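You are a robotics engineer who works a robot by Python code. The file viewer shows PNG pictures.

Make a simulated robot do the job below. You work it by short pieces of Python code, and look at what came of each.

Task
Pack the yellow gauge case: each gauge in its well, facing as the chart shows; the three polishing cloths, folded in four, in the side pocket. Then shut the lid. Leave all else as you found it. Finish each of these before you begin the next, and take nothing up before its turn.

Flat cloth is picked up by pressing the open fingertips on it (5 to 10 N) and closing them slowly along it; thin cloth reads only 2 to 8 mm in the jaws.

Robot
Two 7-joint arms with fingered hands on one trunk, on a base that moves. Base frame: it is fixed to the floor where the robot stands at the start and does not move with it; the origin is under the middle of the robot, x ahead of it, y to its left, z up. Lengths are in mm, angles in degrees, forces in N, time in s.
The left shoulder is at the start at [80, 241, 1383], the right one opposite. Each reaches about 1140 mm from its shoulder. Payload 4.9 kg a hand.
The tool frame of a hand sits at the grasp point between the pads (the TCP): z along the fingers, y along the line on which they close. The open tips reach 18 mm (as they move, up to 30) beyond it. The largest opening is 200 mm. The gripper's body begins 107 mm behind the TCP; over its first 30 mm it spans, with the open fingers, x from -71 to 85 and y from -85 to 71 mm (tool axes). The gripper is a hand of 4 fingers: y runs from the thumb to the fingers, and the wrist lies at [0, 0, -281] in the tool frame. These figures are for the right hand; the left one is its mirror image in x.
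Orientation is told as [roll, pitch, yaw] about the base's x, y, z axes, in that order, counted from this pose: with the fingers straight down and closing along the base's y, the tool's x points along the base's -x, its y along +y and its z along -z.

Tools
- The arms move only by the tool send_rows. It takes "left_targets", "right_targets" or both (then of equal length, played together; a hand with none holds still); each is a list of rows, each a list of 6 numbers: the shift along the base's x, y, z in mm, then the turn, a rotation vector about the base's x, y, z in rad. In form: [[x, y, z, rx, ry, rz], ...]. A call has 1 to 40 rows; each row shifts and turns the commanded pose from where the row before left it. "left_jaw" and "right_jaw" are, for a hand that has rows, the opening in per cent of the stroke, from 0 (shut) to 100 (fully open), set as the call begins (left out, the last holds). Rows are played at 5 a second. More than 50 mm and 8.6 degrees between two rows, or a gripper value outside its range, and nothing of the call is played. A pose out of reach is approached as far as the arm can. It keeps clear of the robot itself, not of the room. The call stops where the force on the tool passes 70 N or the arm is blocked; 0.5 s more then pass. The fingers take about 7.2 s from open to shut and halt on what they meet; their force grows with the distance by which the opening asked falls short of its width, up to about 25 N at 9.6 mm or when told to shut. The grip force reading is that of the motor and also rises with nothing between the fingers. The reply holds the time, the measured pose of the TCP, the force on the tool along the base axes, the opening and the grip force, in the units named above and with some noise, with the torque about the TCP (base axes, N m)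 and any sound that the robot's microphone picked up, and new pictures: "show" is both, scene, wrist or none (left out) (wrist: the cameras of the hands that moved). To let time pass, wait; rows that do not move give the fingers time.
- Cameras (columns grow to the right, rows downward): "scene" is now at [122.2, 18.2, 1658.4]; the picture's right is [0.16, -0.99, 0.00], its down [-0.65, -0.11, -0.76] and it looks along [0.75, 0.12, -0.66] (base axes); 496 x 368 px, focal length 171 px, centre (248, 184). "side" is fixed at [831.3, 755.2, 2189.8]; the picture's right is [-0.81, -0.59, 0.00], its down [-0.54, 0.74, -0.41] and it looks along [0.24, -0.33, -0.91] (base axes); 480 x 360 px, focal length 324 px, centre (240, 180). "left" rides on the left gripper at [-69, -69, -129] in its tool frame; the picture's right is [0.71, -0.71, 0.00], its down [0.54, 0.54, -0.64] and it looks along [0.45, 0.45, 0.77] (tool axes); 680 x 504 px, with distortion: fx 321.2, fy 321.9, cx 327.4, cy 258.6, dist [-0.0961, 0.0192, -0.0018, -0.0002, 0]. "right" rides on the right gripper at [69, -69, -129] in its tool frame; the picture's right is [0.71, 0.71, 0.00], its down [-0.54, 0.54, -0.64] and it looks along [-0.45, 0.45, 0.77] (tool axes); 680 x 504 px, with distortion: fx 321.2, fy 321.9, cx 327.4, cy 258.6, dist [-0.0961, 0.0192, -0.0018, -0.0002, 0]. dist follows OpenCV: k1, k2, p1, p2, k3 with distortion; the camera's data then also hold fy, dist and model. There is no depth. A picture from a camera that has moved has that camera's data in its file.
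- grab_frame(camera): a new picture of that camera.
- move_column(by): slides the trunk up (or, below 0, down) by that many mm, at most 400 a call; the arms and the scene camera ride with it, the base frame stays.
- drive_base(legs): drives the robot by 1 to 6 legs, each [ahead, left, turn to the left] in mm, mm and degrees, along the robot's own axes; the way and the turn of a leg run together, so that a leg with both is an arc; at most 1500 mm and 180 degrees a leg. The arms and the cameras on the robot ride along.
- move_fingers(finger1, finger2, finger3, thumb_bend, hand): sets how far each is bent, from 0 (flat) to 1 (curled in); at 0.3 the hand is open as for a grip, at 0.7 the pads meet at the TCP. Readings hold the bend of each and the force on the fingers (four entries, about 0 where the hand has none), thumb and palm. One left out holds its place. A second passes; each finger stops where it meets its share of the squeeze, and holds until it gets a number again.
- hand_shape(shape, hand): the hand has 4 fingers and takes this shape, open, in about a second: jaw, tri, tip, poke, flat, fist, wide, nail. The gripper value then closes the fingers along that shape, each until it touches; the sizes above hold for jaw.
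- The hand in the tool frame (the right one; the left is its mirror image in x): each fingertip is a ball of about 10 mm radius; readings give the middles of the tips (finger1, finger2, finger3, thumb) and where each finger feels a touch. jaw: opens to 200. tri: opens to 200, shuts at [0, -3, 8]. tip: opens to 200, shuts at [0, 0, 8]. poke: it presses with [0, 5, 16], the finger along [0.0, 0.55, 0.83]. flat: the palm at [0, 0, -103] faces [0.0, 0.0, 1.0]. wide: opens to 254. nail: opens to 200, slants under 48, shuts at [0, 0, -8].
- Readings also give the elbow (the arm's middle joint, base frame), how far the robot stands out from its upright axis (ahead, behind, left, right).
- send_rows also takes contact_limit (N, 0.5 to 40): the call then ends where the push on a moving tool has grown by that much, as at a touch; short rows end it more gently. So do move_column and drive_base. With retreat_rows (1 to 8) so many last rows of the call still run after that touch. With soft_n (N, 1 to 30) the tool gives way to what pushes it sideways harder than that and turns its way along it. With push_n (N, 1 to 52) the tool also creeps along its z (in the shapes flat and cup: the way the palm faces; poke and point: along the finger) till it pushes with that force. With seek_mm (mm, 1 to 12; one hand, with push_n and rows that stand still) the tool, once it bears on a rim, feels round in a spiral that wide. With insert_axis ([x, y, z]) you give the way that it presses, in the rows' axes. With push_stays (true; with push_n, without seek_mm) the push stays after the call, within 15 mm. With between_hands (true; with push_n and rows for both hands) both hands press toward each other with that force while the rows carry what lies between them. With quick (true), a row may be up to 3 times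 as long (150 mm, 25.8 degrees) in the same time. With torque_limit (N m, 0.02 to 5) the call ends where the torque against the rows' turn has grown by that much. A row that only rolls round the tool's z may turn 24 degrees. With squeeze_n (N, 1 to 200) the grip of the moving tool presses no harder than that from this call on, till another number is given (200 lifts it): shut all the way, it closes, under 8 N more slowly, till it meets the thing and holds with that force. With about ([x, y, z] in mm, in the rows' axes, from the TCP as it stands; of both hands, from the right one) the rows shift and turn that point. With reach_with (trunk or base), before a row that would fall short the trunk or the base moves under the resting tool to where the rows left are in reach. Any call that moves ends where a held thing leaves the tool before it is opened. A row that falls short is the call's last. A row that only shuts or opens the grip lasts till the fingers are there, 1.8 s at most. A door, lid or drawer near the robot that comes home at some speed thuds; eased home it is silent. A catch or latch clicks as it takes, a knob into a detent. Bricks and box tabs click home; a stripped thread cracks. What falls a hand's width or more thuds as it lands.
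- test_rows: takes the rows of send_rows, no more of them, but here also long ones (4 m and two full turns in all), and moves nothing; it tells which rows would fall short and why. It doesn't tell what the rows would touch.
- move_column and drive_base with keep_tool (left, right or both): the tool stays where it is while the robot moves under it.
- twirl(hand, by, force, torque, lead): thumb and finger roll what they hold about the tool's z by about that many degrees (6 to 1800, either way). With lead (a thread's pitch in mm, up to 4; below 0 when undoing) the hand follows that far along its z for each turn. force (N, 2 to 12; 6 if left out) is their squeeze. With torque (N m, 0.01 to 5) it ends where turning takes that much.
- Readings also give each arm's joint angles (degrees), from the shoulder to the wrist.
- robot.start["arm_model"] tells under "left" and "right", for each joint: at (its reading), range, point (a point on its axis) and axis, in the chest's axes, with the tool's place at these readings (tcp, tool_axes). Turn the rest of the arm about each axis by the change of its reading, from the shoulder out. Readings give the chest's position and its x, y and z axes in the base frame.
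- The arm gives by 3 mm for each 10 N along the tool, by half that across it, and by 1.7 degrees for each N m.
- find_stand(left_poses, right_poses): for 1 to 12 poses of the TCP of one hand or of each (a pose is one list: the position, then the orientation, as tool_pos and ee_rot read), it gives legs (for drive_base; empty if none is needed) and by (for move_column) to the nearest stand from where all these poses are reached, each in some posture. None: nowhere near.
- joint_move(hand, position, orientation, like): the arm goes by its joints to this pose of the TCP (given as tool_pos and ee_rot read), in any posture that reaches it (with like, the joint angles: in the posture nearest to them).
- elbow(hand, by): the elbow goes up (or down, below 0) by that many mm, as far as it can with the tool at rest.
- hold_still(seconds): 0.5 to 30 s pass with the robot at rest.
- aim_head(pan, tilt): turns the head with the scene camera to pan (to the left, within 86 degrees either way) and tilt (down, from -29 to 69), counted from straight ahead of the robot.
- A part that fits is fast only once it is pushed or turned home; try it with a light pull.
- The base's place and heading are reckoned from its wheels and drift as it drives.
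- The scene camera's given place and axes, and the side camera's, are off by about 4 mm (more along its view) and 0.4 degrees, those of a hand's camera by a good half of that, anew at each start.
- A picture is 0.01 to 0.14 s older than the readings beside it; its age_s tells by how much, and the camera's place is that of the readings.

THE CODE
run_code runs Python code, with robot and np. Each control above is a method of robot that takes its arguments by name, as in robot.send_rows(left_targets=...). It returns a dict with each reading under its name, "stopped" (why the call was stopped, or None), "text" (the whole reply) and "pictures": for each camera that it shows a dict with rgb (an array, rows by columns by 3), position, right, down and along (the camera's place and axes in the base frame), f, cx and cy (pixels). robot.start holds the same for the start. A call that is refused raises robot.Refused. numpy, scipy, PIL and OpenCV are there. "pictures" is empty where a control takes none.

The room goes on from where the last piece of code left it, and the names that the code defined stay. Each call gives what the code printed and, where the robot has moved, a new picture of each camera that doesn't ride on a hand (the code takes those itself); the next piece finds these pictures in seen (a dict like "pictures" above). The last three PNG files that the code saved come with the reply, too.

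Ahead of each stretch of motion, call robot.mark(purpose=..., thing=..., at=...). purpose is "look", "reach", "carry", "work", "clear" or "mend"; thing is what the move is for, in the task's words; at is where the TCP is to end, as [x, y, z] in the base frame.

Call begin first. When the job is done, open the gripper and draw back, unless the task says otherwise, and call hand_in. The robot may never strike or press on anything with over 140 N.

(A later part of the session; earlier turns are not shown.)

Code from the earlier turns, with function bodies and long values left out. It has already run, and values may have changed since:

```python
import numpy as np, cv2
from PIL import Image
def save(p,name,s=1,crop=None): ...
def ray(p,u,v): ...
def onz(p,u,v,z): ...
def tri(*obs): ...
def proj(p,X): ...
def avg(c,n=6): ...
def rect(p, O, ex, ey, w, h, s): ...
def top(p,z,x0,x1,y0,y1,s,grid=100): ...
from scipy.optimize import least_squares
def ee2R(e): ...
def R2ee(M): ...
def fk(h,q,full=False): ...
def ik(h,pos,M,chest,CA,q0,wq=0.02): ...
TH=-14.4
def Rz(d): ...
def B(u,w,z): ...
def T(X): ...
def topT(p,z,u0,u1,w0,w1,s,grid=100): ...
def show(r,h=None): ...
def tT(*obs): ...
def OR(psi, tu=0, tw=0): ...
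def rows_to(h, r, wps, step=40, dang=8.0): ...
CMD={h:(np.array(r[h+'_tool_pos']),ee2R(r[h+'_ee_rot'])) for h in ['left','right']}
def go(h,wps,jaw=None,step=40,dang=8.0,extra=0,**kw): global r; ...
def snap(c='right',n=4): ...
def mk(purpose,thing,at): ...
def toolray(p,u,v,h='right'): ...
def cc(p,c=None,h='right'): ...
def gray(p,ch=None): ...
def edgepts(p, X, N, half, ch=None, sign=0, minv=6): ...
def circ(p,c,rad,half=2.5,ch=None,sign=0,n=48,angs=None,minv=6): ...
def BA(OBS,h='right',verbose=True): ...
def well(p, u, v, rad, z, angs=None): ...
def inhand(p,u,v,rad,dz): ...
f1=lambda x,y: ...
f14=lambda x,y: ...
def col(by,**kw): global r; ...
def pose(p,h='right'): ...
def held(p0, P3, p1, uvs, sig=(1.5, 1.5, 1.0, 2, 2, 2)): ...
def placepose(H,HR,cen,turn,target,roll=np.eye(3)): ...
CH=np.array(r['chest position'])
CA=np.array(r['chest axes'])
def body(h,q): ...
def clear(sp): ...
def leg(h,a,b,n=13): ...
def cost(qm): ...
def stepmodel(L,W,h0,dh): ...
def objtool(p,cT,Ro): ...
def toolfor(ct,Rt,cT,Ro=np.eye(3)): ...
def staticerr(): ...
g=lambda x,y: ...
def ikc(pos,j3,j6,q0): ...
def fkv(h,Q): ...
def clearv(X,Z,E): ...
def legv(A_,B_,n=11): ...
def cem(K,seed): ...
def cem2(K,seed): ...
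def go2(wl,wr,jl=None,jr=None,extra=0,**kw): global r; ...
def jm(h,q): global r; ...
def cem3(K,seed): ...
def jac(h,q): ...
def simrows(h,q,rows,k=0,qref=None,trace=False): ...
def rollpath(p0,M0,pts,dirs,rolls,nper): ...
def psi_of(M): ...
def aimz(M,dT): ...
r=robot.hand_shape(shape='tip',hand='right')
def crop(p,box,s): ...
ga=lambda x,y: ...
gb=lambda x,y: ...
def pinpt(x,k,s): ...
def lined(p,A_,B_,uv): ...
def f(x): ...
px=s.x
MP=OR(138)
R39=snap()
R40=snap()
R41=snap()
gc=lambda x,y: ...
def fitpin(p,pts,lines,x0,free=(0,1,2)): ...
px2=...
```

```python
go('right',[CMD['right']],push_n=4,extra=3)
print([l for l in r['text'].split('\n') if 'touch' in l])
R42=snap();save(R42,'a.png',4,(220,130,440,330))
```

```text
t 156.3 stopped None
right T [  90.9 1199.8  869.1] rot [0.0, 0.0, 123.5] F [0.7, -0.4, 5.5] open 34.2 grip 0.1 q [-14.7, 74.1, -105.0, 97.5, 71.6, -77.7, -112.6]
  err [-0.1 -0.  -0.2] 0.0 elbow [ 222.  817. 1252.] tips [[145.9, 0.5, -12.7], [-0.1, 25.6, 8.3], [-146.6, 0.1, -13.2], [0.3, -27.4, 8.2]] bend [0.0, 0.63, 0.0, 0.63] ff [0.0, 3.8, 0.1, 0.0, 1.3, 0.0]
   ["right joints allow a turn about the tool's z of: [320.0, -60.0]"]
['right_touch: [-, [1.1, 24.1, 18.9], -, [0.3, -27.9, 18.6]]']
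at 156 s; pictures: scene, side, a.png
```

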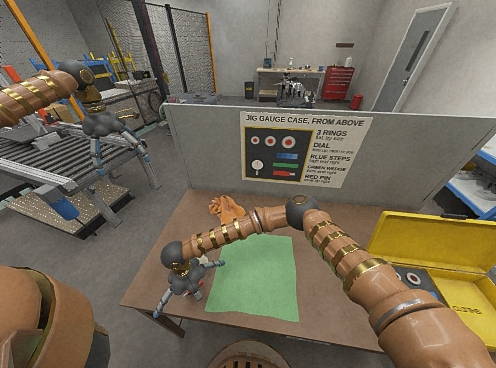

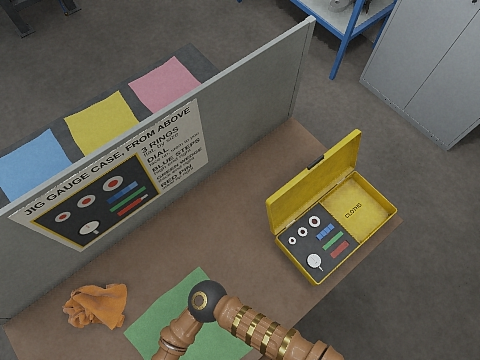

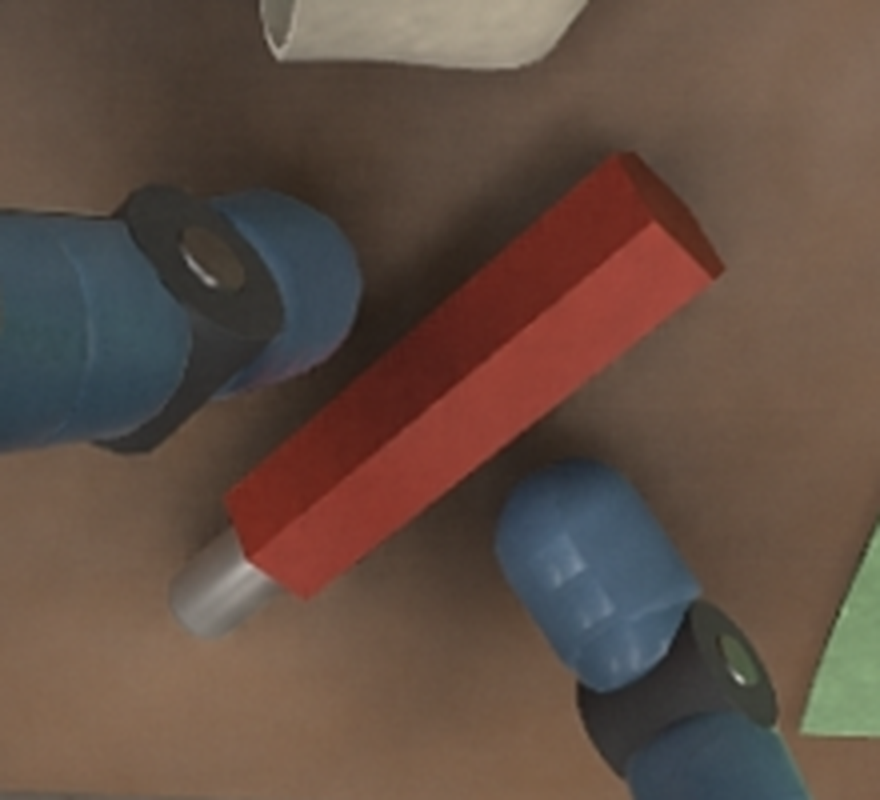

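```python
px3=fitpin(R42,[(0,0,gc(617,153)),(1,0,gc(654,220)),(2,0,gc(714,278)),(0,1,gc(223,498)),(1,1,gc(248,557)),(2,1,gc(305,600))],[],px,(0,1,2,4))
# steel tip's end
q=cc(R42);a=np.radians(px3[2]);axp=np.array([np.cos(a),np.sin(a),0]);c0=np.array([px3[0],px3[1],px3[5]+8.9])
im=crop(R42,(250,255,310,300),14).copy()
for Lt,colr in [(88,(255,255,0)),(90,(0,255,255))]:
    for t in np.linspace(0,2*np.pi,40):
        uv=proj(q,B(*(c0+axp*Lt+6*(np.cos(t)*np.array([axp[1],-axp[0],0])+np.array([0,0,np.sin(t)])))))
        cv2.circle(im,(int((uv[0]-250)*14),int((uv[1]-255)*14)),2,colr,-1)
Image.fromarray(im).save('a.png')
pc=c0+axp*44.3;print(pc)
```

```text
[ 120.29 1173.96  138.22   10.28   69.59  852.71] 0.65
[  87.25127969 1203.47508629  861.60566982]
at 156 s; pictures: a.png
```

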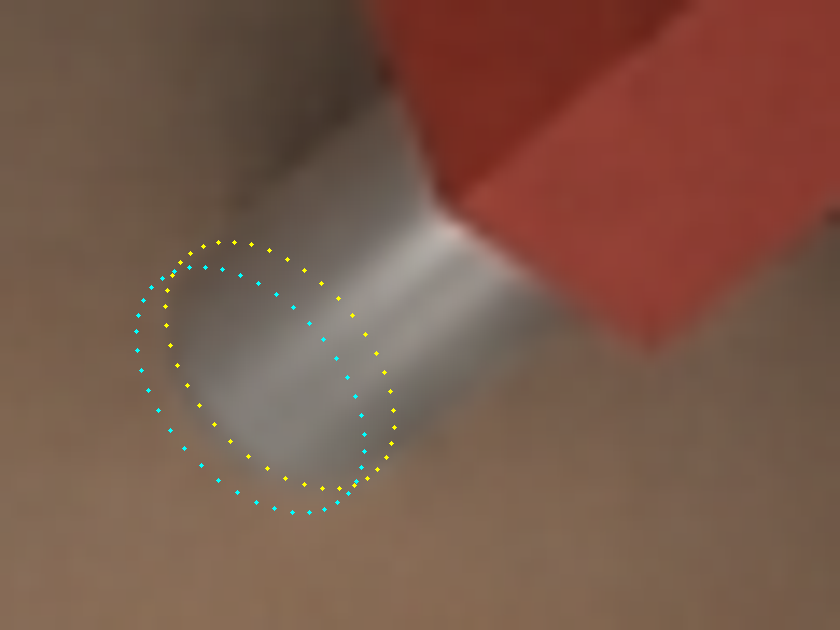

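```python
def fing(h='right',**kw):
    global r
    r=robot.move_fingers(hand=h,**kw);print('t',r['t'],r['stopped'],'tips',r[h+'_fingertips'],'bend',r[h+'_bend'],'ff',r[h+'_finger forces'],[l for l in r['text'].split('\n') if 'touch' in l])
MP=OR(138.2)
go('right',[(B(87.5,1203.1,876),MP,5)],squeeze_n=14)
fing(finger1=0.485,finger3=0.485)
go('right',[(B(87.5,1203.1,869.8),MP,3)])
R43=snap();save(R43,'b.png',4,(220,130,440,330))
```

```text
t 157.2 stopped None
right T [  87.2 1203.5  874.9] rot [0.1, 0.0, 124.0] F [1.9, -0.7, -1.3] open 33.9 grip 0.0 q [-15.3, 74.4, -104.4, 97.5, 72.1, -78.3, -112.7]
  err [-0.3  0.4 -1.1] 0.22 elbow [ 221.  821. 1254.] tips [[145.9, 0.5, -12.7], [0.3, 27.2, 9.1], [-146.6, 0.1, -13.2], [0.3, -27.4, 8.2]] bend [0.0, 0.63, 0.0, 0.63] ff [0.1, 0.0, 0.1, 0.0, 0.0, 0.0]
   ["right joints allow a turn about the tool's z of: [310.0, -60.0]"]
t 158.5 None tips [[121.2, 0.0, 2.9], [-0.6, 26.6, 8.2], [-120.8, -0.1, 3.0], [0.3, -27.4, 8.2]] bend [0.22, 0.63, 0.23, 0.63] ff [0.0, 0.0, 0.0, 0.0, 0.0, 0.0] []
t 159.6 stopped None
right T [  87.7 1203.5  871.1] rot [0.1, 0.1, 124.0] F [0.4, -1.0, 5.6] open 86.4 grip 1.3 q [-15.4, 74.1, -104.6, 97.1, 71.8, -78.1, -112.9]
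  err [0.2 0.4 1.3] 0.24 elbow [ 221.  822. 1252.] tips [[98.0, 0.2, 11.3], [-0.6, 26.6, 8.2], [-97.2, 0.2, 12.5], [0.3, -27.4, 8.2]] bend [0.35, 0.63, 0.35, 0.63] ff [0.0, 0.1, 2.9, 0.0, 0.0, 0.0]
   ["right joints allow a turn about the tool's z of: [310.0, -60.0]"]
at 160 s; pictures: scene, side, b.png
```

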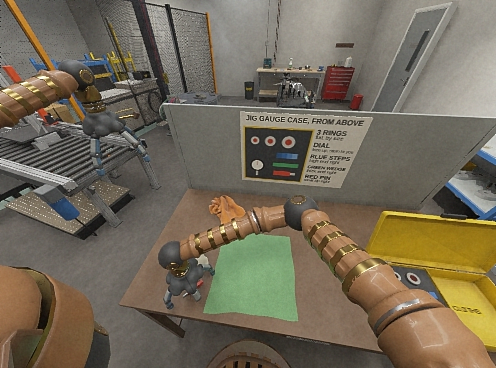

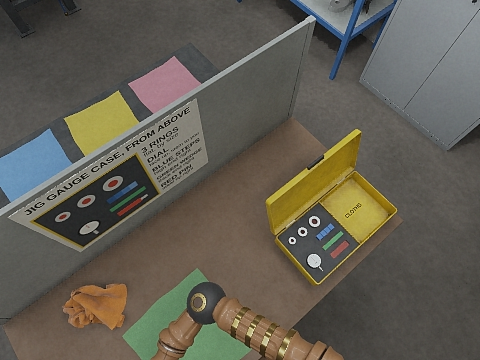

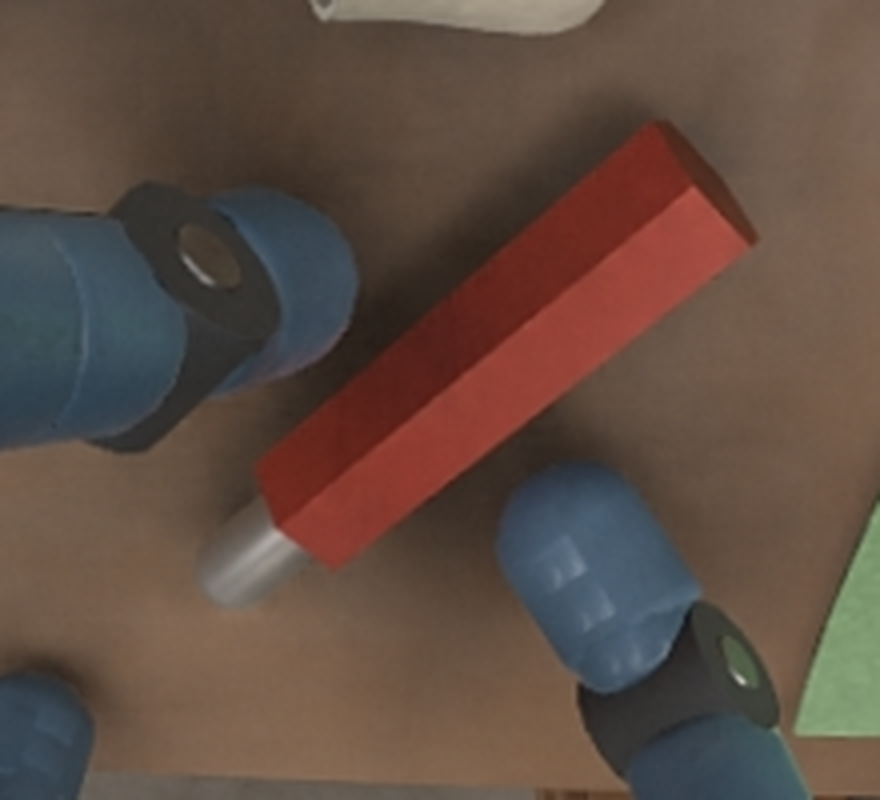

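```python
go('right',[(B(87.5,1203.1,878),MP,8)],extra=3)
R44=snap();save(R44,'a.png',2)
```

```text
t 161.4 stopped None
right T [  87.3 1203.4  876.6] rot [0.1, 0.0, 124.0] F [0.6, -0.7, -1.9] open 68.8 grip 0.1 q [-15.2, 74.4, -104.2, 97.7, 72.1, -78.5, -112.7]
  err [-0.2  0.3 -1.4] 0.22 elbow [ 221.  820. 1254.] tips [[78.5, 0.1, 12.9], [-0.6, 26.6, 8.2], [-85.3, -1.4, 13.5], [0.3, -27.4, 8.2]] bend [0.42, 0.63, 0.39, 0.63] ff [0.0, 0.0, 0.0, 0.1, 0.0, 0.0]
   ["right joints allow a turn about the tool's z of: [310.0, -60.0]"]
at 161 s; pictures: scene, side, a.png
```

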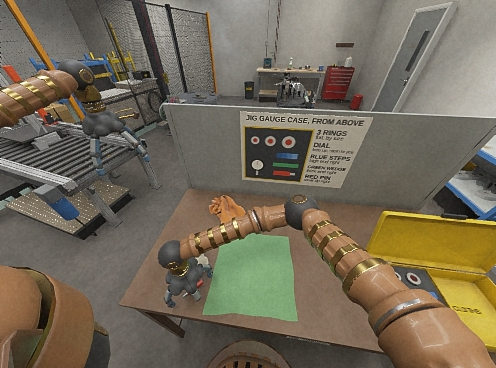

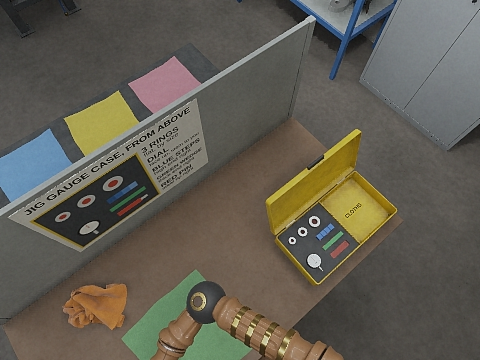

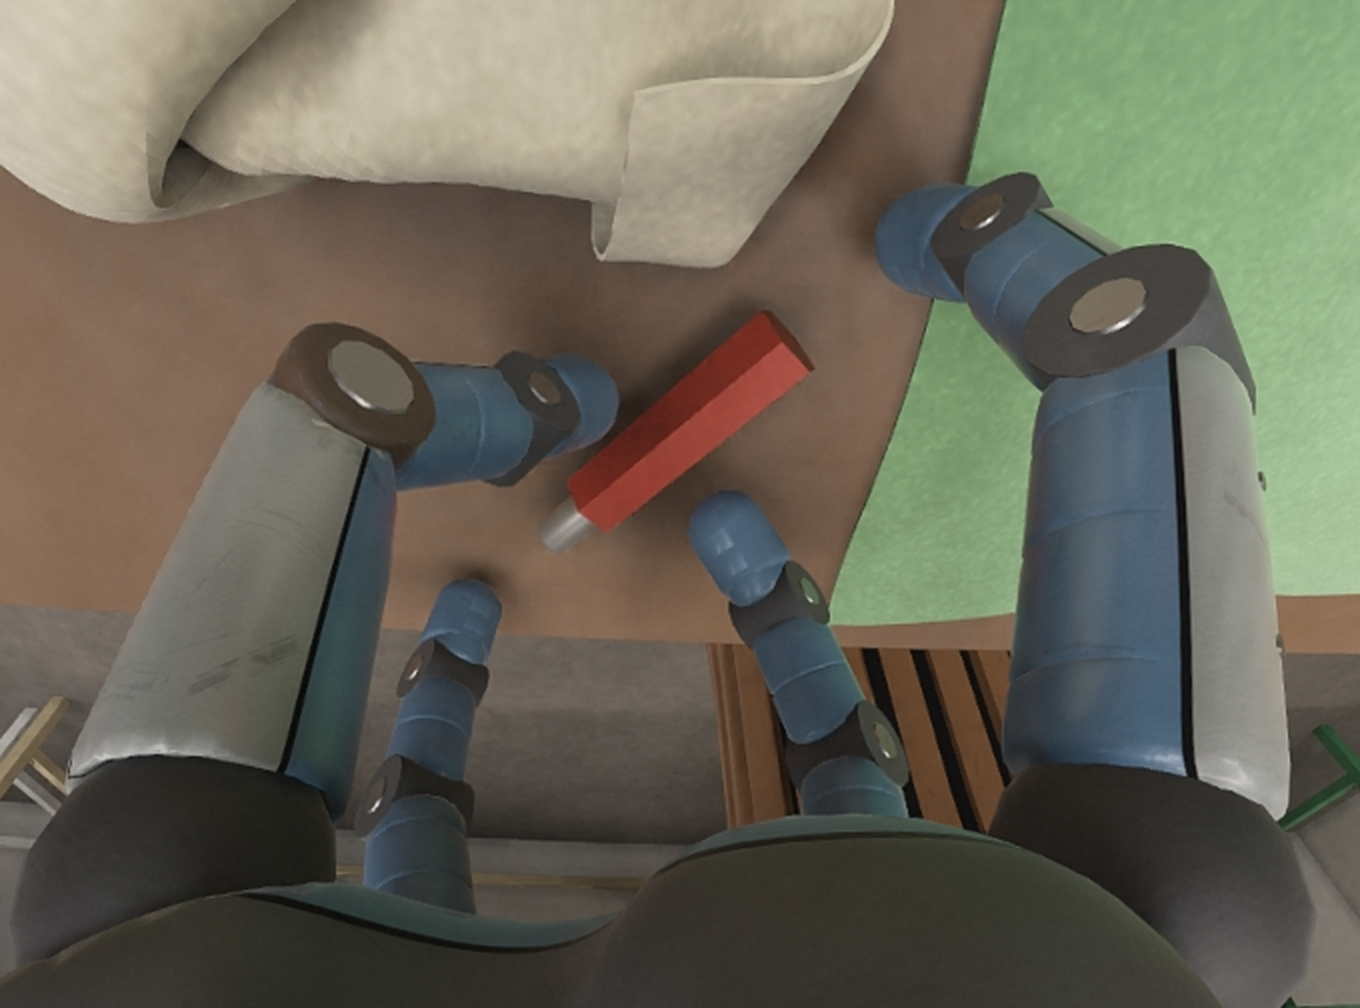

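```python
fing(finger1=0.495,finger3=0.495)
if max(abs(r['right_fingertips'][0][0]),abs(r['right_fingertips'][2][0]))>63:
    r=robot.hold_still(seconds=1.0);print(r['right_fingertips'],r['right_bend'],r['right_finger forces'])
```

```text
t 162.7 None tips [[66.3, -0.4, 9.8], [-0.6, 26.6, 8.2], [-77.0, 0.2, 13.3], [0.3, -27.4, 8.2]] bend [0.48, 0.63, 0.43, 0.63] ff [0.0, 0.0, 0.0, 0.0, 0.0, 0.0] []
[[62.2, -0.1, 7.9], [-0.6, 26.6, 8.2], [-65.7, -0.3, 9.6], [0.3, -27.4, 8.2]] [0.49, 0.63, 0.47, 0.63] [0.1, 0.1, 0.0, 0.0, 0.0, 0.1]
at 164 s; pictures: scene, side
```

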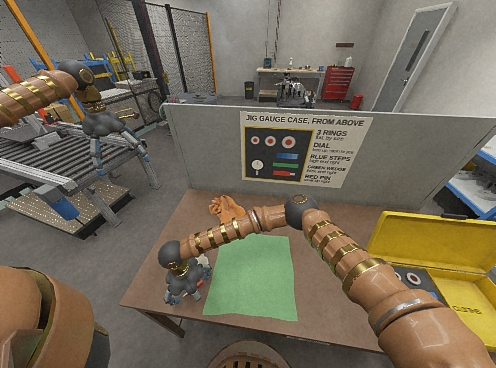

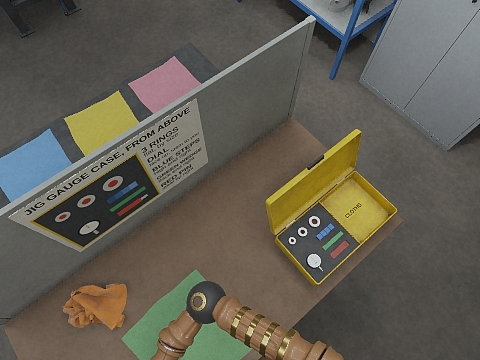

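```python
go('right',[(B(87.5,1203.1,870.2),MP,3)])
fing(finger1=0.58,finger3=0.58)
for i in range(3):
    ff=r['right_finger forces']
    if min(ff[0],ff[2])>7:break
    r=robot.hold_still(seconds=0.6);print(r['right_fingertips'],r['right_bend'],r['right_finger forces'],r['right_ft_force'],[l for l in r['text'].split('\n') if 'touch' in l])
R45=snap();save(R45,'a.png',3,(180,100,500,330))
```

```text
t 164.6 stopped None
right T [  87.3 1203.   869.7] rot [0.1, 0.1, 124.0] F [1.4, -1.3, 1.6] open 53.3 grip 0.8 q [-15.3, 73.9, -104.6, 97.2, 71.6, -78.2, -112.9]
  err [-0.2 -0.1 -0.5] 0.24 elbow [ 220.  820. 1250.] tips [[62.2, -0.1, 7.9], [-0.6, 26.6, 8.2], [-61.9, -0.1, 7.6], [0.3, -27.4, 8.2]] bend [0.49, 0.63, 0.49, 0.63] ff [0.9, 0.0, 0.5, 0.1, 0.0, 0.0]
   ["right joints allow a turn about the tool's z of: [310.0, -60.0]"]
t 165.5 None tips [[61.2, 0.3, 8.9], [-0.6, 26.6, 8.2], [-59.2, 0.2, 10.3], [0.3, -27.4, 8.2]] bend [0.49, 0.63, 0.5, 0.63] ff [1.4, 0.0, 3.4, 0.0, 0.0, 0.1] ['right_touch: [[60.9, -1.1, 20.2], -, [-59.9, -0.7, 20.4], -]']
[[61.2, 0.3, 8.9], [-0.6, 26.6, 8.2], [-60.5, 0.1, 9.9], [0.3, -27.4, 8.2]] [0.49, 0.63, 0.5, 0.63] [1.4, 0.0, 3.4, 0.0, 0.0, 0.0] [1.1, -1.4, 4.6] ['right_touch: [[61.2, -0.6, 20.6], -, [-60.0, -1.6, 20.4], -]']
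[[61.2, 0.3, 8.9], [-0.6, 26.6, 8.2], [-60.5, 0.1, 9.9], [0.3, -27.4, 8.2]] [0.49, 0.63, 0.5, 0.63] [1.4, 0.0, 3.3, 0.1, 0.0, 0.0] [1.0, -1.4, 4.5] ['right_touch: [[63.0, -1.1, 21.1], -, [-59.8, 0.1, 20.1], -]']
[[61.2, 0.3, 8.9], [-0.6, 26.6, 8.2], [-60.5, 0.1, 9.9], [0.3, -27.4, 8.2]] [0.49, 0.63, 0.5, 0.63] [1.4, 0.1, 3.4, 0.0, 0.1, 0.0] [1.1, -1.4, 4.4] ['right_touch: [[62.5, -1.1, 20.6], -, [-60.0, -1.1, 21.2], -]']
at 167 s; pictures: scene, side, a.png
```

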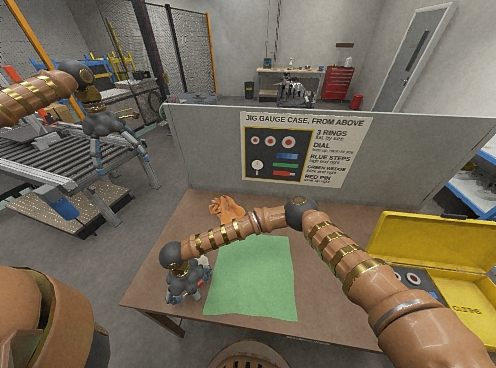

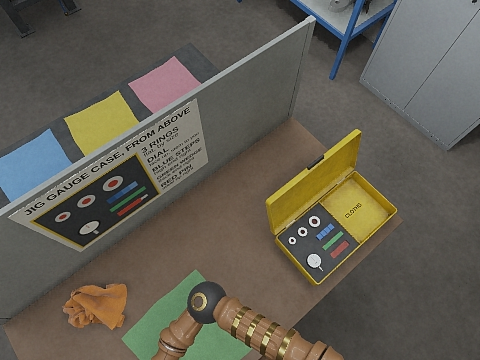

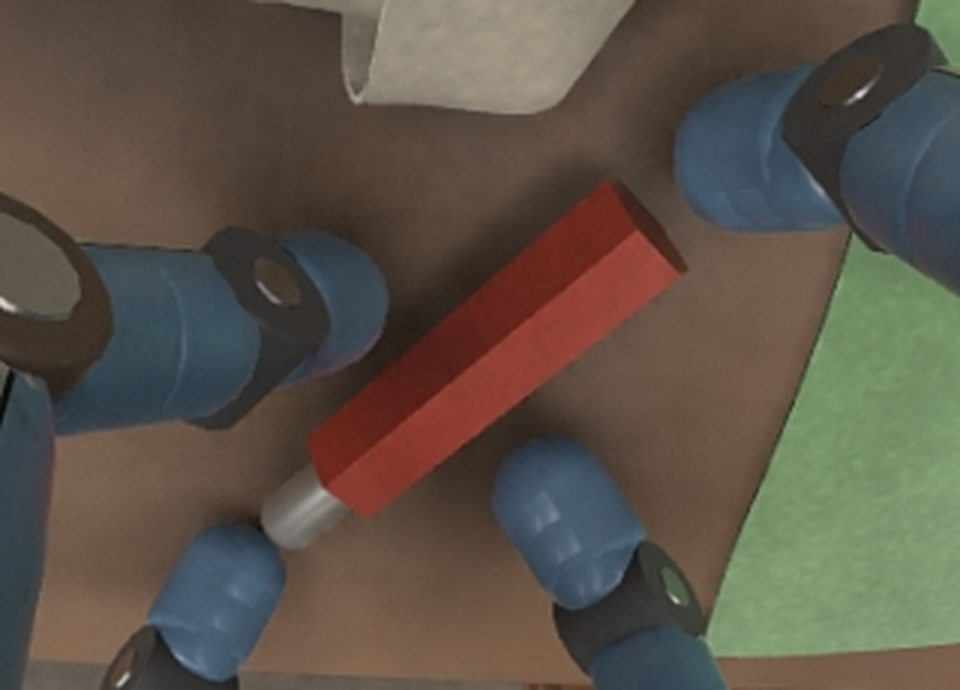

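```python
go('right',[(B(87.5,1203.1,873.8),MP,4)])
fing(finger1=0.58,finger3=0.58)
ff=r['right_finger forces']
if min(ff[0],ff[2])<7:
    r=robot.hold_still(seconds=1.0);print(r['right_fingertips'],r['right_bend'],r['right_finger forces'],r['right_ft_force'],[l for l in r['text'].split('\n') if 'touch' in l])
R45=snap();save(R45,'a.png',3,(180,100,500,330))
```

```text
t 168.0 stopped stopped in row 1 (right hand): the held thing left the tool; the commanded pose is now the measured one
right T [  87.2 1203.8  872.3] rot [0.1, 0.0, 124.0] F [0.8, -1.7, -0.9] open 52.8 grip 0.1 q [-15.3, 74.0, -104.4, 97.3, 71.7, -78.4, -112.9]
  err [-0.3  0.7 -1.5] 0.22 elbow [ 220.  820. 1251.] tips [[61.3, 0.3, 8.3], [-0.6, 26.6, 8.2], [-62.8, 0.3, 9.7], [0.3, -27.4, 8.2]] bend [0.49, 0.63, 0.49, 0.63] ff [0.0, 0.1, 0.0, 0.0, 0.1, 0.0]
   ["right joints allow a turn about the tool's z of: [310.0, -60.0]", 'stopped in row 1 (right hand): the held thing left the tool; the commanded pose is now the measured one']
t 168.9 None tips [[52.8, -0.1, 10.5], [-0.6, 26.6, 8.2], [-51.9, 0.7, 8.8], [0.3, -27.4, 8.2]] bend [0.52, 0.63, 0.53, 0.63] ff [3.4, 0.1, 3.3, 0.1, 0.0, 0.1] ['right_touch: [[46.8, -0.4, 10.1], -, [-44.3, 0.6, 8.3], -]']
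[[52.8, -0.1, 10.5], [-0.6, 26.6, 8.2], [-51.9, 0.7, 8.8], [0.3, -27.4, 8.2]] [0.52, 0.63, 0.53, 0.63] [3.6, 0.1, 3.7, 0.0, 0.1, 0.1] [0.9, -1.7, -0.6] ['right_touch: [[45.5, 0.0, 10.0], -, [-45.0, 0.0, 9.1], -]']
at 170 s; pictures: scene, side, a.png
```

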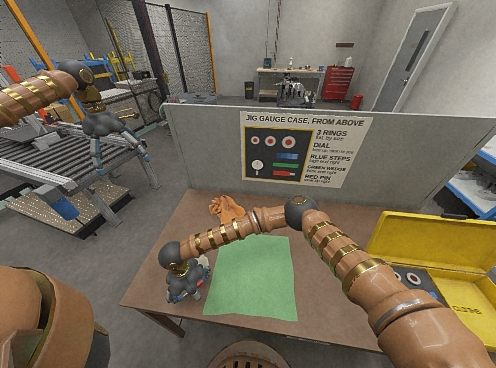

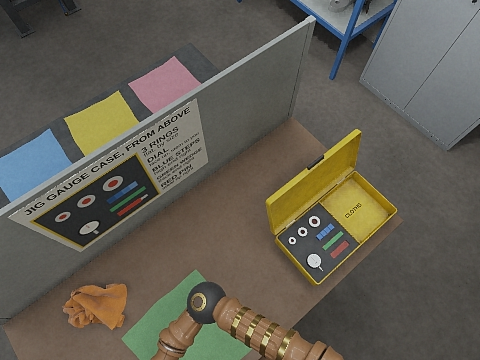

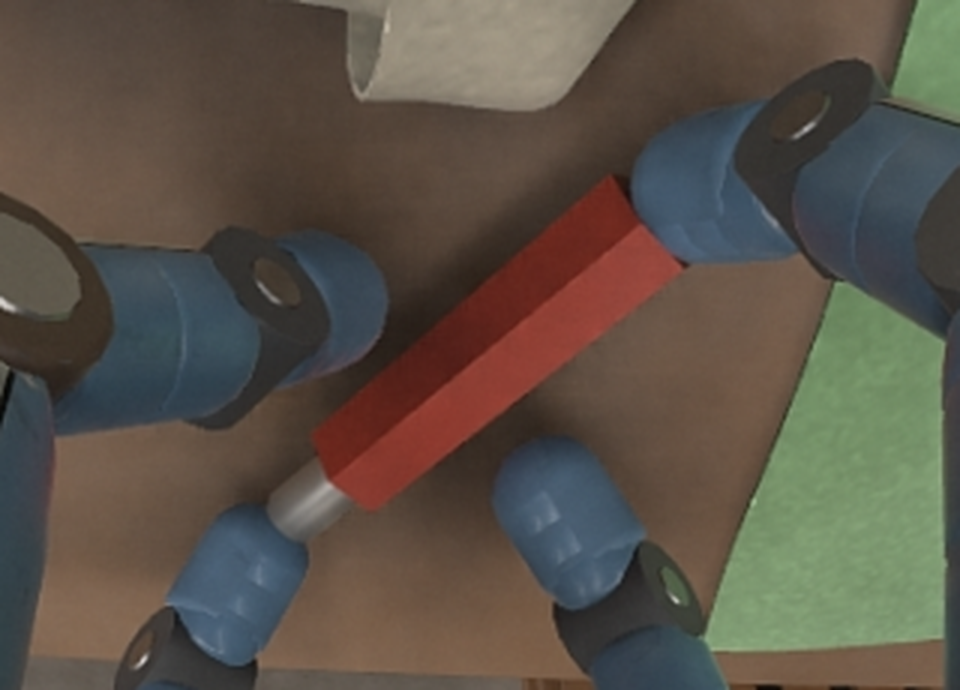

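```python
p0,M0=CMD['right']
go('right',[(p0+[0,0,-0.8],MP,4)],squeeze_n=32)
fing(finger1=0.6,finger3=0.6)
R46=snap()
mk('carry','red pin gauge',B(85,309,930))
go('right',[(p0+[0,0,10],MP,4),(p0+[0,0,30],MP,10)])
print([l for l in r['text'].split('\n') if 'touch' in l])
R47=snap();save(R47,'a.png',3,(180,100,500,330))
```

```text
t 170.4 stopped None
right T [  87.3 1203.6  872.1] rot [0.1, 0.0, 124.0] F [0.4, -1.5, 0.9] open 45.0 grip 4.2 q [-15.3, 74.0, -104.4, 97.3, 71.7, -78.4, -112.9]
  err [ 0.1 -0.2  0.6] 0.22 elbow [ 220.  820. 1251.] tips [[52.8, -0.1, 10.5], [-0.6, 26.6, 8.2], [-51.9, 0.7, 8.8], [0.3, -27.4, 8.2]] bend [0.52, 0.63, 0.53, 0.63] ff [3.6, 0.0, 3.7, 0.1, 0.1, 0.1]
   ["right joints allow a turn about the tool's z of: [310.0, -60.0]"]
t 171.2 None tips [[52.5, -0.5, 11.8], [-0.6, 26.6, 8.2], [-52.6, -0.7, 10.6], [0.3, -27.4, 8.2]] bend [0.52, 0.63, 0.52, 0.63] ff [5.3, 0.0, 5.2, 0.0, 0.1, 0.0] ['right_touch: [[45.7, -0.9, 11.1], -, [-45.8, 0.1, 10.8], -]']
t 172.6 stopped None
right T [  87.5 1203.4  901.9] rot [0.1, 0.0, 124.0] F [1.0, -0.1, -1.2] open 44.8 grip 4.8 q [-14.8, 75.6, -102.4, 99.4, 73.3, -80.5, -112.3]
  err [ 0.3 -0.4 -0.4] 0.22 elbow [ 226.  818. 1265.] tips [[52.5, -0.5, 11.8], [-0.6, 26.6, 8.2], [-52.6, -0.7, 10.6], [0.3, -27.4, 8.2]] bend [0.52, 0.63, 0.52, 0.63] ff [4.6, 0.0, 4.6, 0.0, 0.0, 0.0]
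   ["right joints allow a turn about the tool's z of: [310.0, -60.0]"]
['right_touch: [[44.8, 0.6, 11.4], -, [-45.5, 0.8, 11.2], -]']
at 173 s; pictures: scene, side, a.png
```

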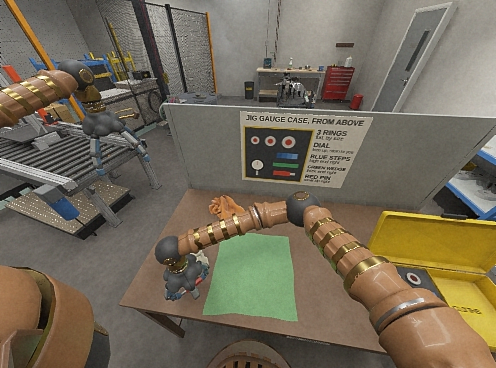

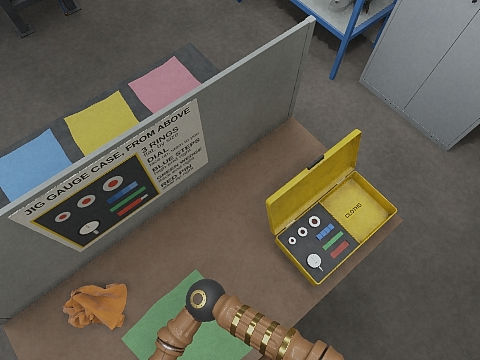

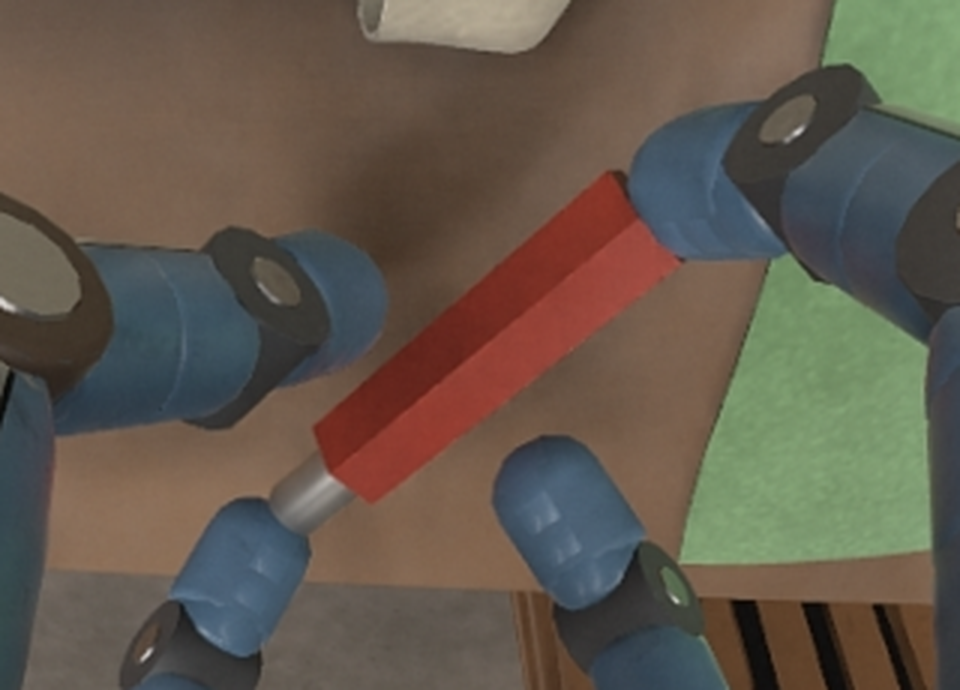

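```python
go('right',[(B(105,1185,945),OR(130),18),(B(160,1080,985),OR(100),28)])
fing(finger2=0.0,thumb_bend=0.0)
w=[(B(190,800,1010),OR(10),25),(B(120,520,1000),OR(-70),28),(B(86,330,985),OR(-90),28),(B(85,309,962),OR(-90),15)]
rows=rows_to('right',None,w);print(len(rows));t=robot.test_rows(right_targets=rows);print(t['text'])
if t['text'].startswith('every') and min(r['right_finger forces'][0],r['right_finger forces'][2])>3:
    go('right',w,extra=1)
    R48=snap();save(R48,'a.png',2)
```

```text
t 174.7 stopped None
right T [ 160.4 1079.5  985.2] rot [-0.1, -0.2, 85.8] F [-0.2, 2.0, -0.6] open 44.8 grip 4.3 q [4.5, 79.5, -97.9, 114.5, 76.7, -87.0, -80.2]
  err [ 0.4 -0.5  0.2] 0.3 elbow [ 257.  675. 1297.] tips [[52.5, -0.5, 11.8], [-0.6, 26.6, 8.2], [-52.6, -0.7, 10.6], [0.3, -27.4, 8.2]] bend [0.52, 0.63, 0.52, 0.63] ff [4.6, 0.0, 4.6, 0.0, 0.1, 0.0]
   ["right joints allow a turn about the tool's z of: [260.0, -90.0]"]
t 175.9 None tips [[52.5, -0.5, 11.8], [-0.2, 67.9, 15.1], [-52.6, -0.7, 10.6], [-0.1, -98.2, 9.5]] bend [0.52, 0.46, 0.52, 0.42] ff [4.7, 0.0, 4.6, 0.1, 0.2, 0.1] ['right_touch: [[45.6, -0.6, 10.8], -, [-44.8, 0.0, 11.0], -]']
33
every row is in reach
right fingertips at the last pose, as now bent (base frame): [[676.0, 334.0, 951.0], [729.0, 266.0, 947.0], [650.0, 232.0, 952.0], [568.0, 307.0, 954.0]]
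t 179.8 stopped stopped in row 17 (right hand): the held thing left the tool; the commanded pose is now the measured one
right T [ 161.5  684.5 1006.2] rot [0.1, 0.0, -37.5] F [0.1, 0.3, 0.2] open 130.7 grip 0.0 q [67.0, 74.1, -100.4, 142.9, 72.0, -96.4, 8.4]
  err [ 76.5 375.5  44.2] 66.9 elbow [  14.  295. 1254.] tips [[45.0, -0.5, 10.8], [0.1, 104.4, 9.4], [-43.2, -0.1, 9.4], [0.0, -137.7, -7.5]] bend [0.56, 0.32, 0.56, 0.32] ff [0.1, 0.0, 0.1, 0.0, 0.0, 0.0]
   ["right joints allow a turn about the tool's z of: [170.0, -190.0]", 'heard: thud', 'stopped in row 17 (right hand): the held thing left the tool; the commanded pose is now the measured one']
at 180 s; pictures: scene, side, a.png
```

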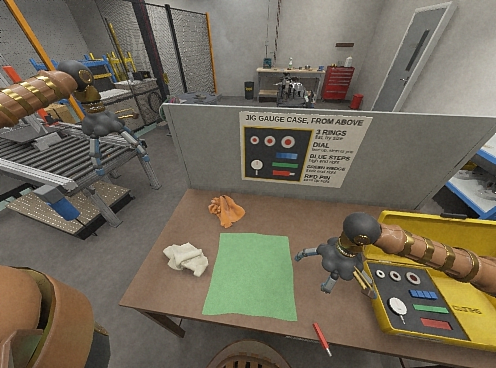

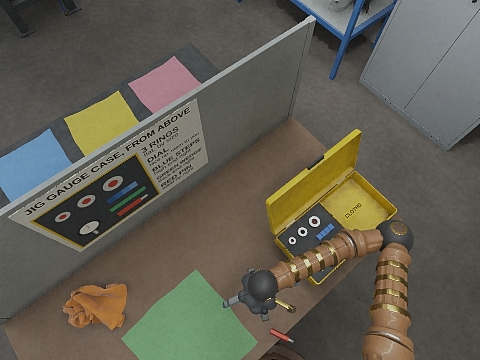

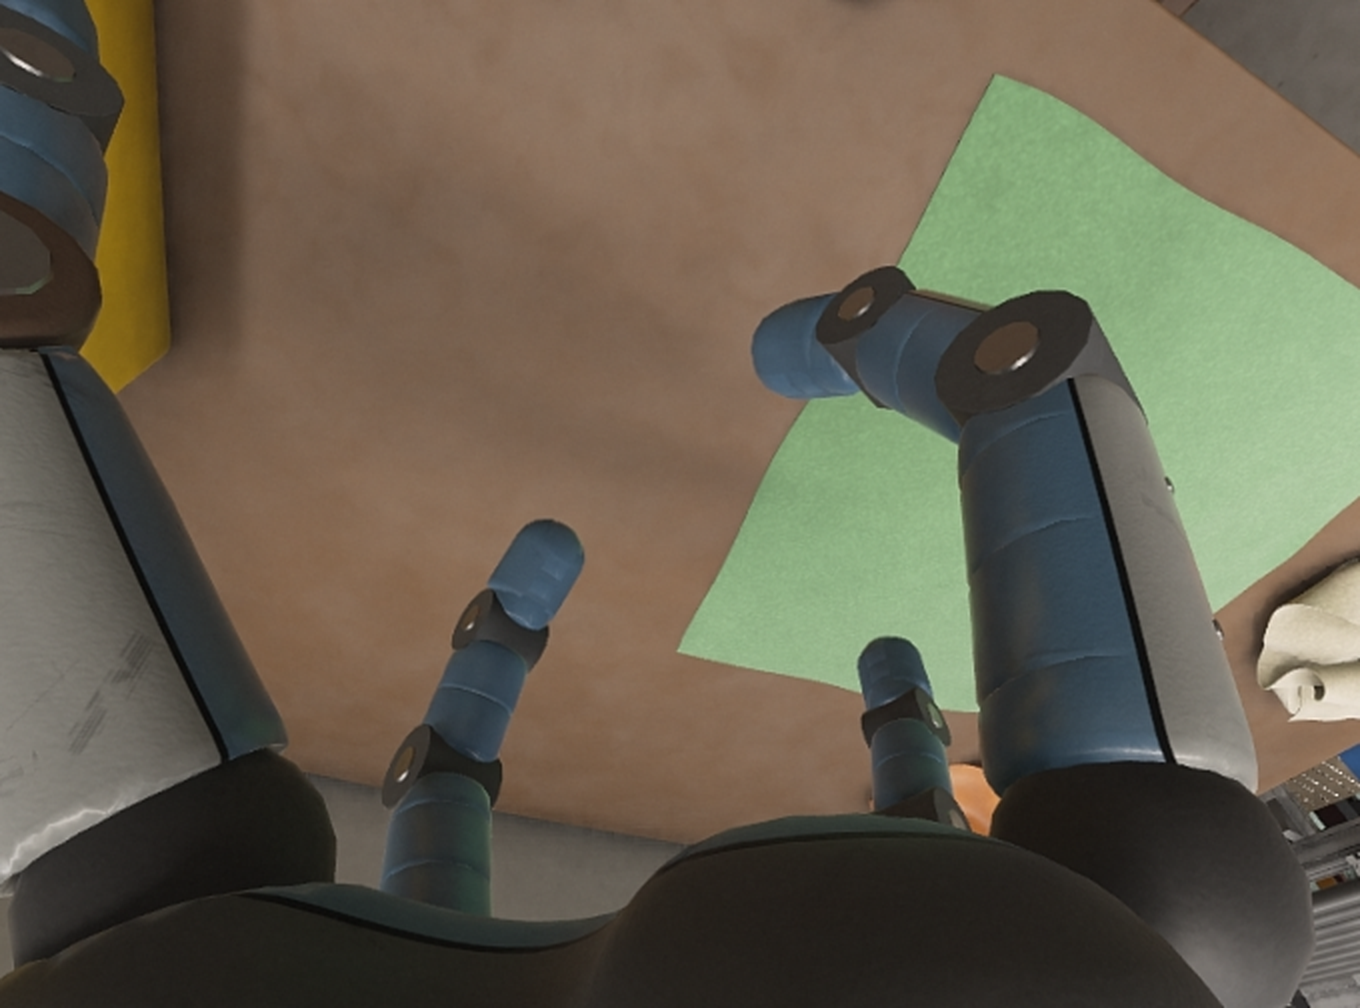

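```python
S3=avg('side',6);C3=avg('scene',8)
Image.fromarray(np.hstack([crop(C3,(290,305,360,365),10),crop(S3,(250,300,320,360),10)])).save('a.png')
Image.fromarray(topT(C3,858,-100,200,500,850,3,50)).save('b.png')
print(r['t'],robot.grab_frame(camera='scene')['t'])
```

```text
Traceback (most recent call last):
  File "code84", line 5, in <module>
    print(r['t'],robot.grab_frame(camera='scene')['t'])
                 ~~~~~~~~~~~~~~~~~~~~~~~~~~~~~~~~^^^^^
KeyError: 't'
at 180 s; pictures: a.png, b.png
```

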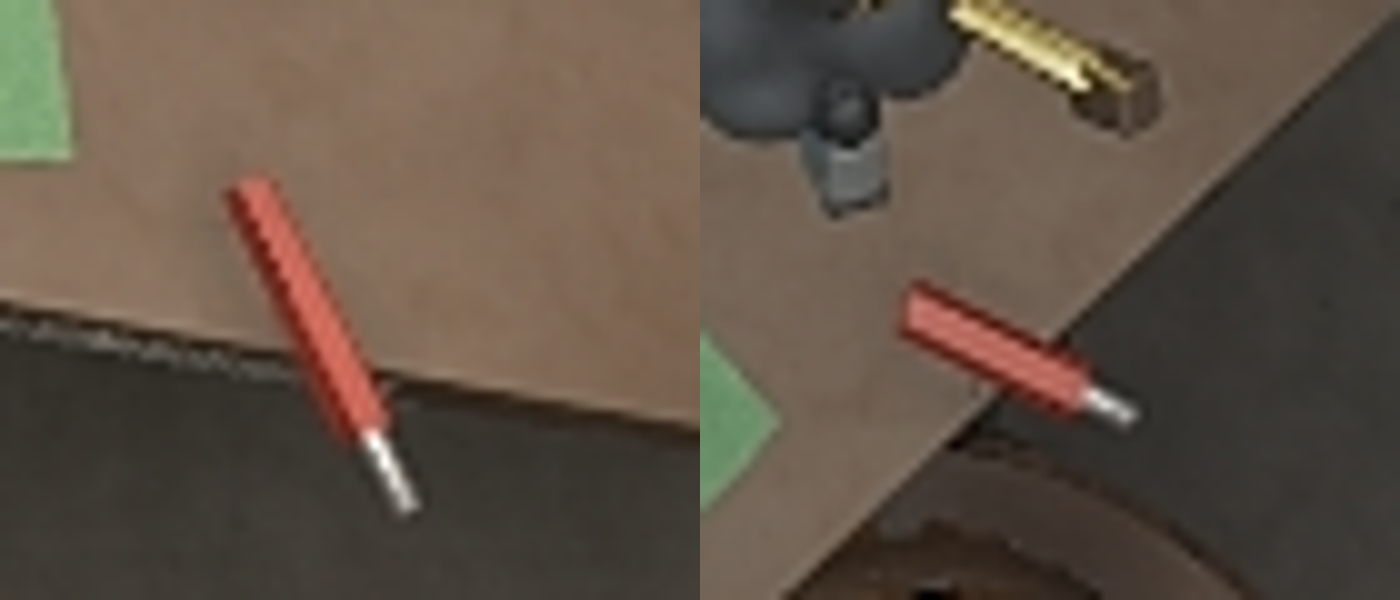

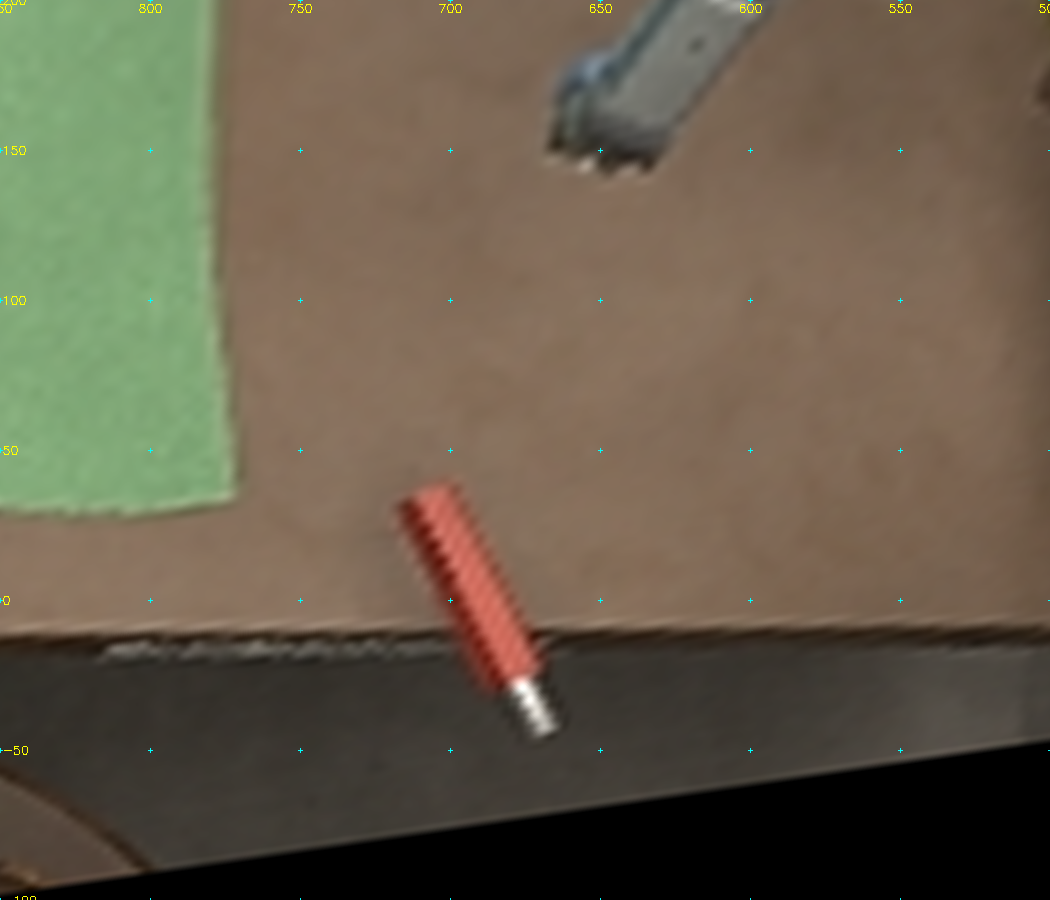

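```python
qn=np.array(r['right_joint angles']);CH0=CH.copy()
for dz in [0,100,150]:
    CH=CH0+[0,0,dz];sv=CMD['right'];CMD['right']=(sv[0]+[0,0,dz],sv[1])
    for psi,pe in [(-154.3,-90),(25.7,90)]:
        q=qn
        out=[]
        for w in [[(B(10,720,990),OR(-45))],[(B(5,695,930),OR(-100 if psi<0 else 0)),(B(5,695,862),OR(psi))],[(B(85,600,960),OR((psi+pe)/2)),(B(85,310,925),OR(pe))]]:
            q=simrows('right',q,rows_to('right',None,w));CMD['right']=(w[-1][0],w[-1][1]);out.append(q.round().tolist())
        print(dz,psi,out);CMD['right']=(sv[0]+[0,0,dz],sv[1])
    CMD['right']=sv
CH=CH0
for w in [[(B(10,720,990),OR(-45))],[(B(60,700,950),OR(-100)),(B(5,695,862),OR(-154.3))],[(B(5,695,862),OR(25.7))]]:print(robot.test_rows(right_targets=rows_to('right',None,w))['text'])
```

```text
0 -154.3 [[69.0, 65.0, -115.0, 161.0, 58.0, -106.0, 48.0], [106.0, 47.0, -143.0, 150.0, 28.0, -108.0, 118.0], [114.0, 74.0, -106.0, 123.0, 68.0, -86.0, 11.0]]
0 25.7 [[69.0, 65.0, -115.0, 161.0, 58.0, -106.0, 48.0], [62.0, 80.0, -142.0, 150.0, 38.0, -76.0, -17.0], [71.0, 124.0, -160.0, 123.0, 100.0, -17.0, -162.0]]
100 -154.3 [[76.0, 62.0, -134.0, 152.0, 40.0, -97.0, 39.0], [118.0, 44.0, -154.0, 138.0, 18.0, -97.0, 108.0], [112.0, 72.0, -116.0, 116.0, 62.0, -75.0, 10.0]]
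100 25.7 [[76.0, 62.0, -134.0, 152.0, 40.0, -97.0, 39.0], [57.0, 75.0, -152.0, 138.0, 30.0, -67.0, -13.0], [54.0, 113.0, -179.0, 115.0, 26.0, -2.0, -81.0]]
150 -154.3 [[78.0, 61.0, -140.0, 147.0, 34.0, -93.0, 36.0], [122.0, 43.0, -157.0, 131.0, 15.0, -91.0, 105.0], [110.0, 71.0, -121.0, 111.0, 59.0, -70.0, 11.0]]
150 25.7 [[78.0, 61.0, -140.0, 147.0, 34.0, -93.0, 36.0], [55.0, 72.0, -155.0, 131.0, 27.0, -64.0, -13.0], [54.0, 107.0, -179.0, 110.0, 16.0, -4.0, -71.0]]
right hand would fall short: row 1, 2, 3, 4 (row 1: joint 4 at its end (1 is at the shoulder); short by 5.0 mm and 1.0 degrees; the last pose is in reach with the trunk moved by 150.0 mm; with reach_with the robot looks for a place from which the rows are in reach)
right fingertips at the last pose, as now bent (base frame): [[670.0, 738.0, 979.0], [791.0, 757.0, 984.0], [716.0, 661.0, 979.0], [573.0, 628.0, 999.0]]
right hand would fall short: row 5, 6, 7, 8, 9, 10 (row 5: joint 4 at its end (1 is at the shoulder); short by 12.0 mm and 7.0 degrees; the last pose is in reach with the trunk moved by 50.0 mm; with reach_with the robot looks for a place from which the rows are in reach)
right fingertips at the last pose, as now bent (base frame): [[727.0, 685.0, 852.0], [705.0, 565.0, 856.0], [639.0, 668.0, 852.0], [655.0, 814.0, 871.0]]
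right hand would fall short: row 3, 4, 5, 6, 7 (row 3: joint 4 at its end (1 is at the shoulder); short by 21.0 mm and 5.0 degrees; the last pose is in reach with the trunk moved by 50.0 mm; with reach_with the robot looks for a place from which the rows are in reach)
right fingertips at the last pose, as now bent (base frame): [[638.0, 668.0, 852.0], [660.0, 788.0, 856.0], [725.0, 685.0, 852.0], [709.0, 539.0, 871.0]]
at 180 s; pictures: scene, side
```

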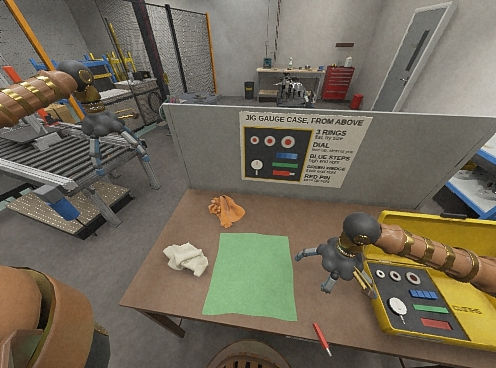

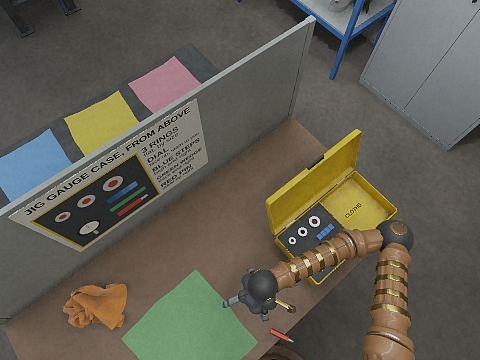

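```python
def sync():
    global CH,CA
    for h in ['left','right']:CMD[h]=(np.array(r[h+'_tool_pos']),ee2R(r[h+'_ee_rot']))
    CH=np.array(r['chest position']);CA=np.array(r['chest axes'])
mk('mend','red pin gauge',B(5,695,862))
r=robot.drive_base(legs=[[-150.,0.,0.]]);show(r);sync();print(T(CH),r['robot x, y, heading'])
R49=snap();save(R49,'a.png',2)
Image.fromarray(rect(cc(R49),B(-12,860,860),Rz(TH)@[0,-1,0],[0,0,-1],260,100,5)).save('b.png')
```

```text
t 182.0 stopped None
left T [ 246.1 1541.1 1291.8] rot [-0.1, 0.0, -15.4] F [1.3, -0.1, -0.1] open 199.8 grip 0.0 q [74.4, 102.8, -80.9, 80.6, 101.4, -100.8, 98.3]
right T [   8.8  686.6 1006.5] rot [0.0, 0.0, -37.5] F [-1.2, 0.2, 0.0] open 135.8 grip 0.0 q [67.0, 74.1, -100.4, 142.9, 72.0, -96.4, 8.4]
[-407.16318336  922.31898068 1383.5       ] [336.7, 999.2, -15.4]
at 182 s; pictures: scene, side, a.png, b.png
```

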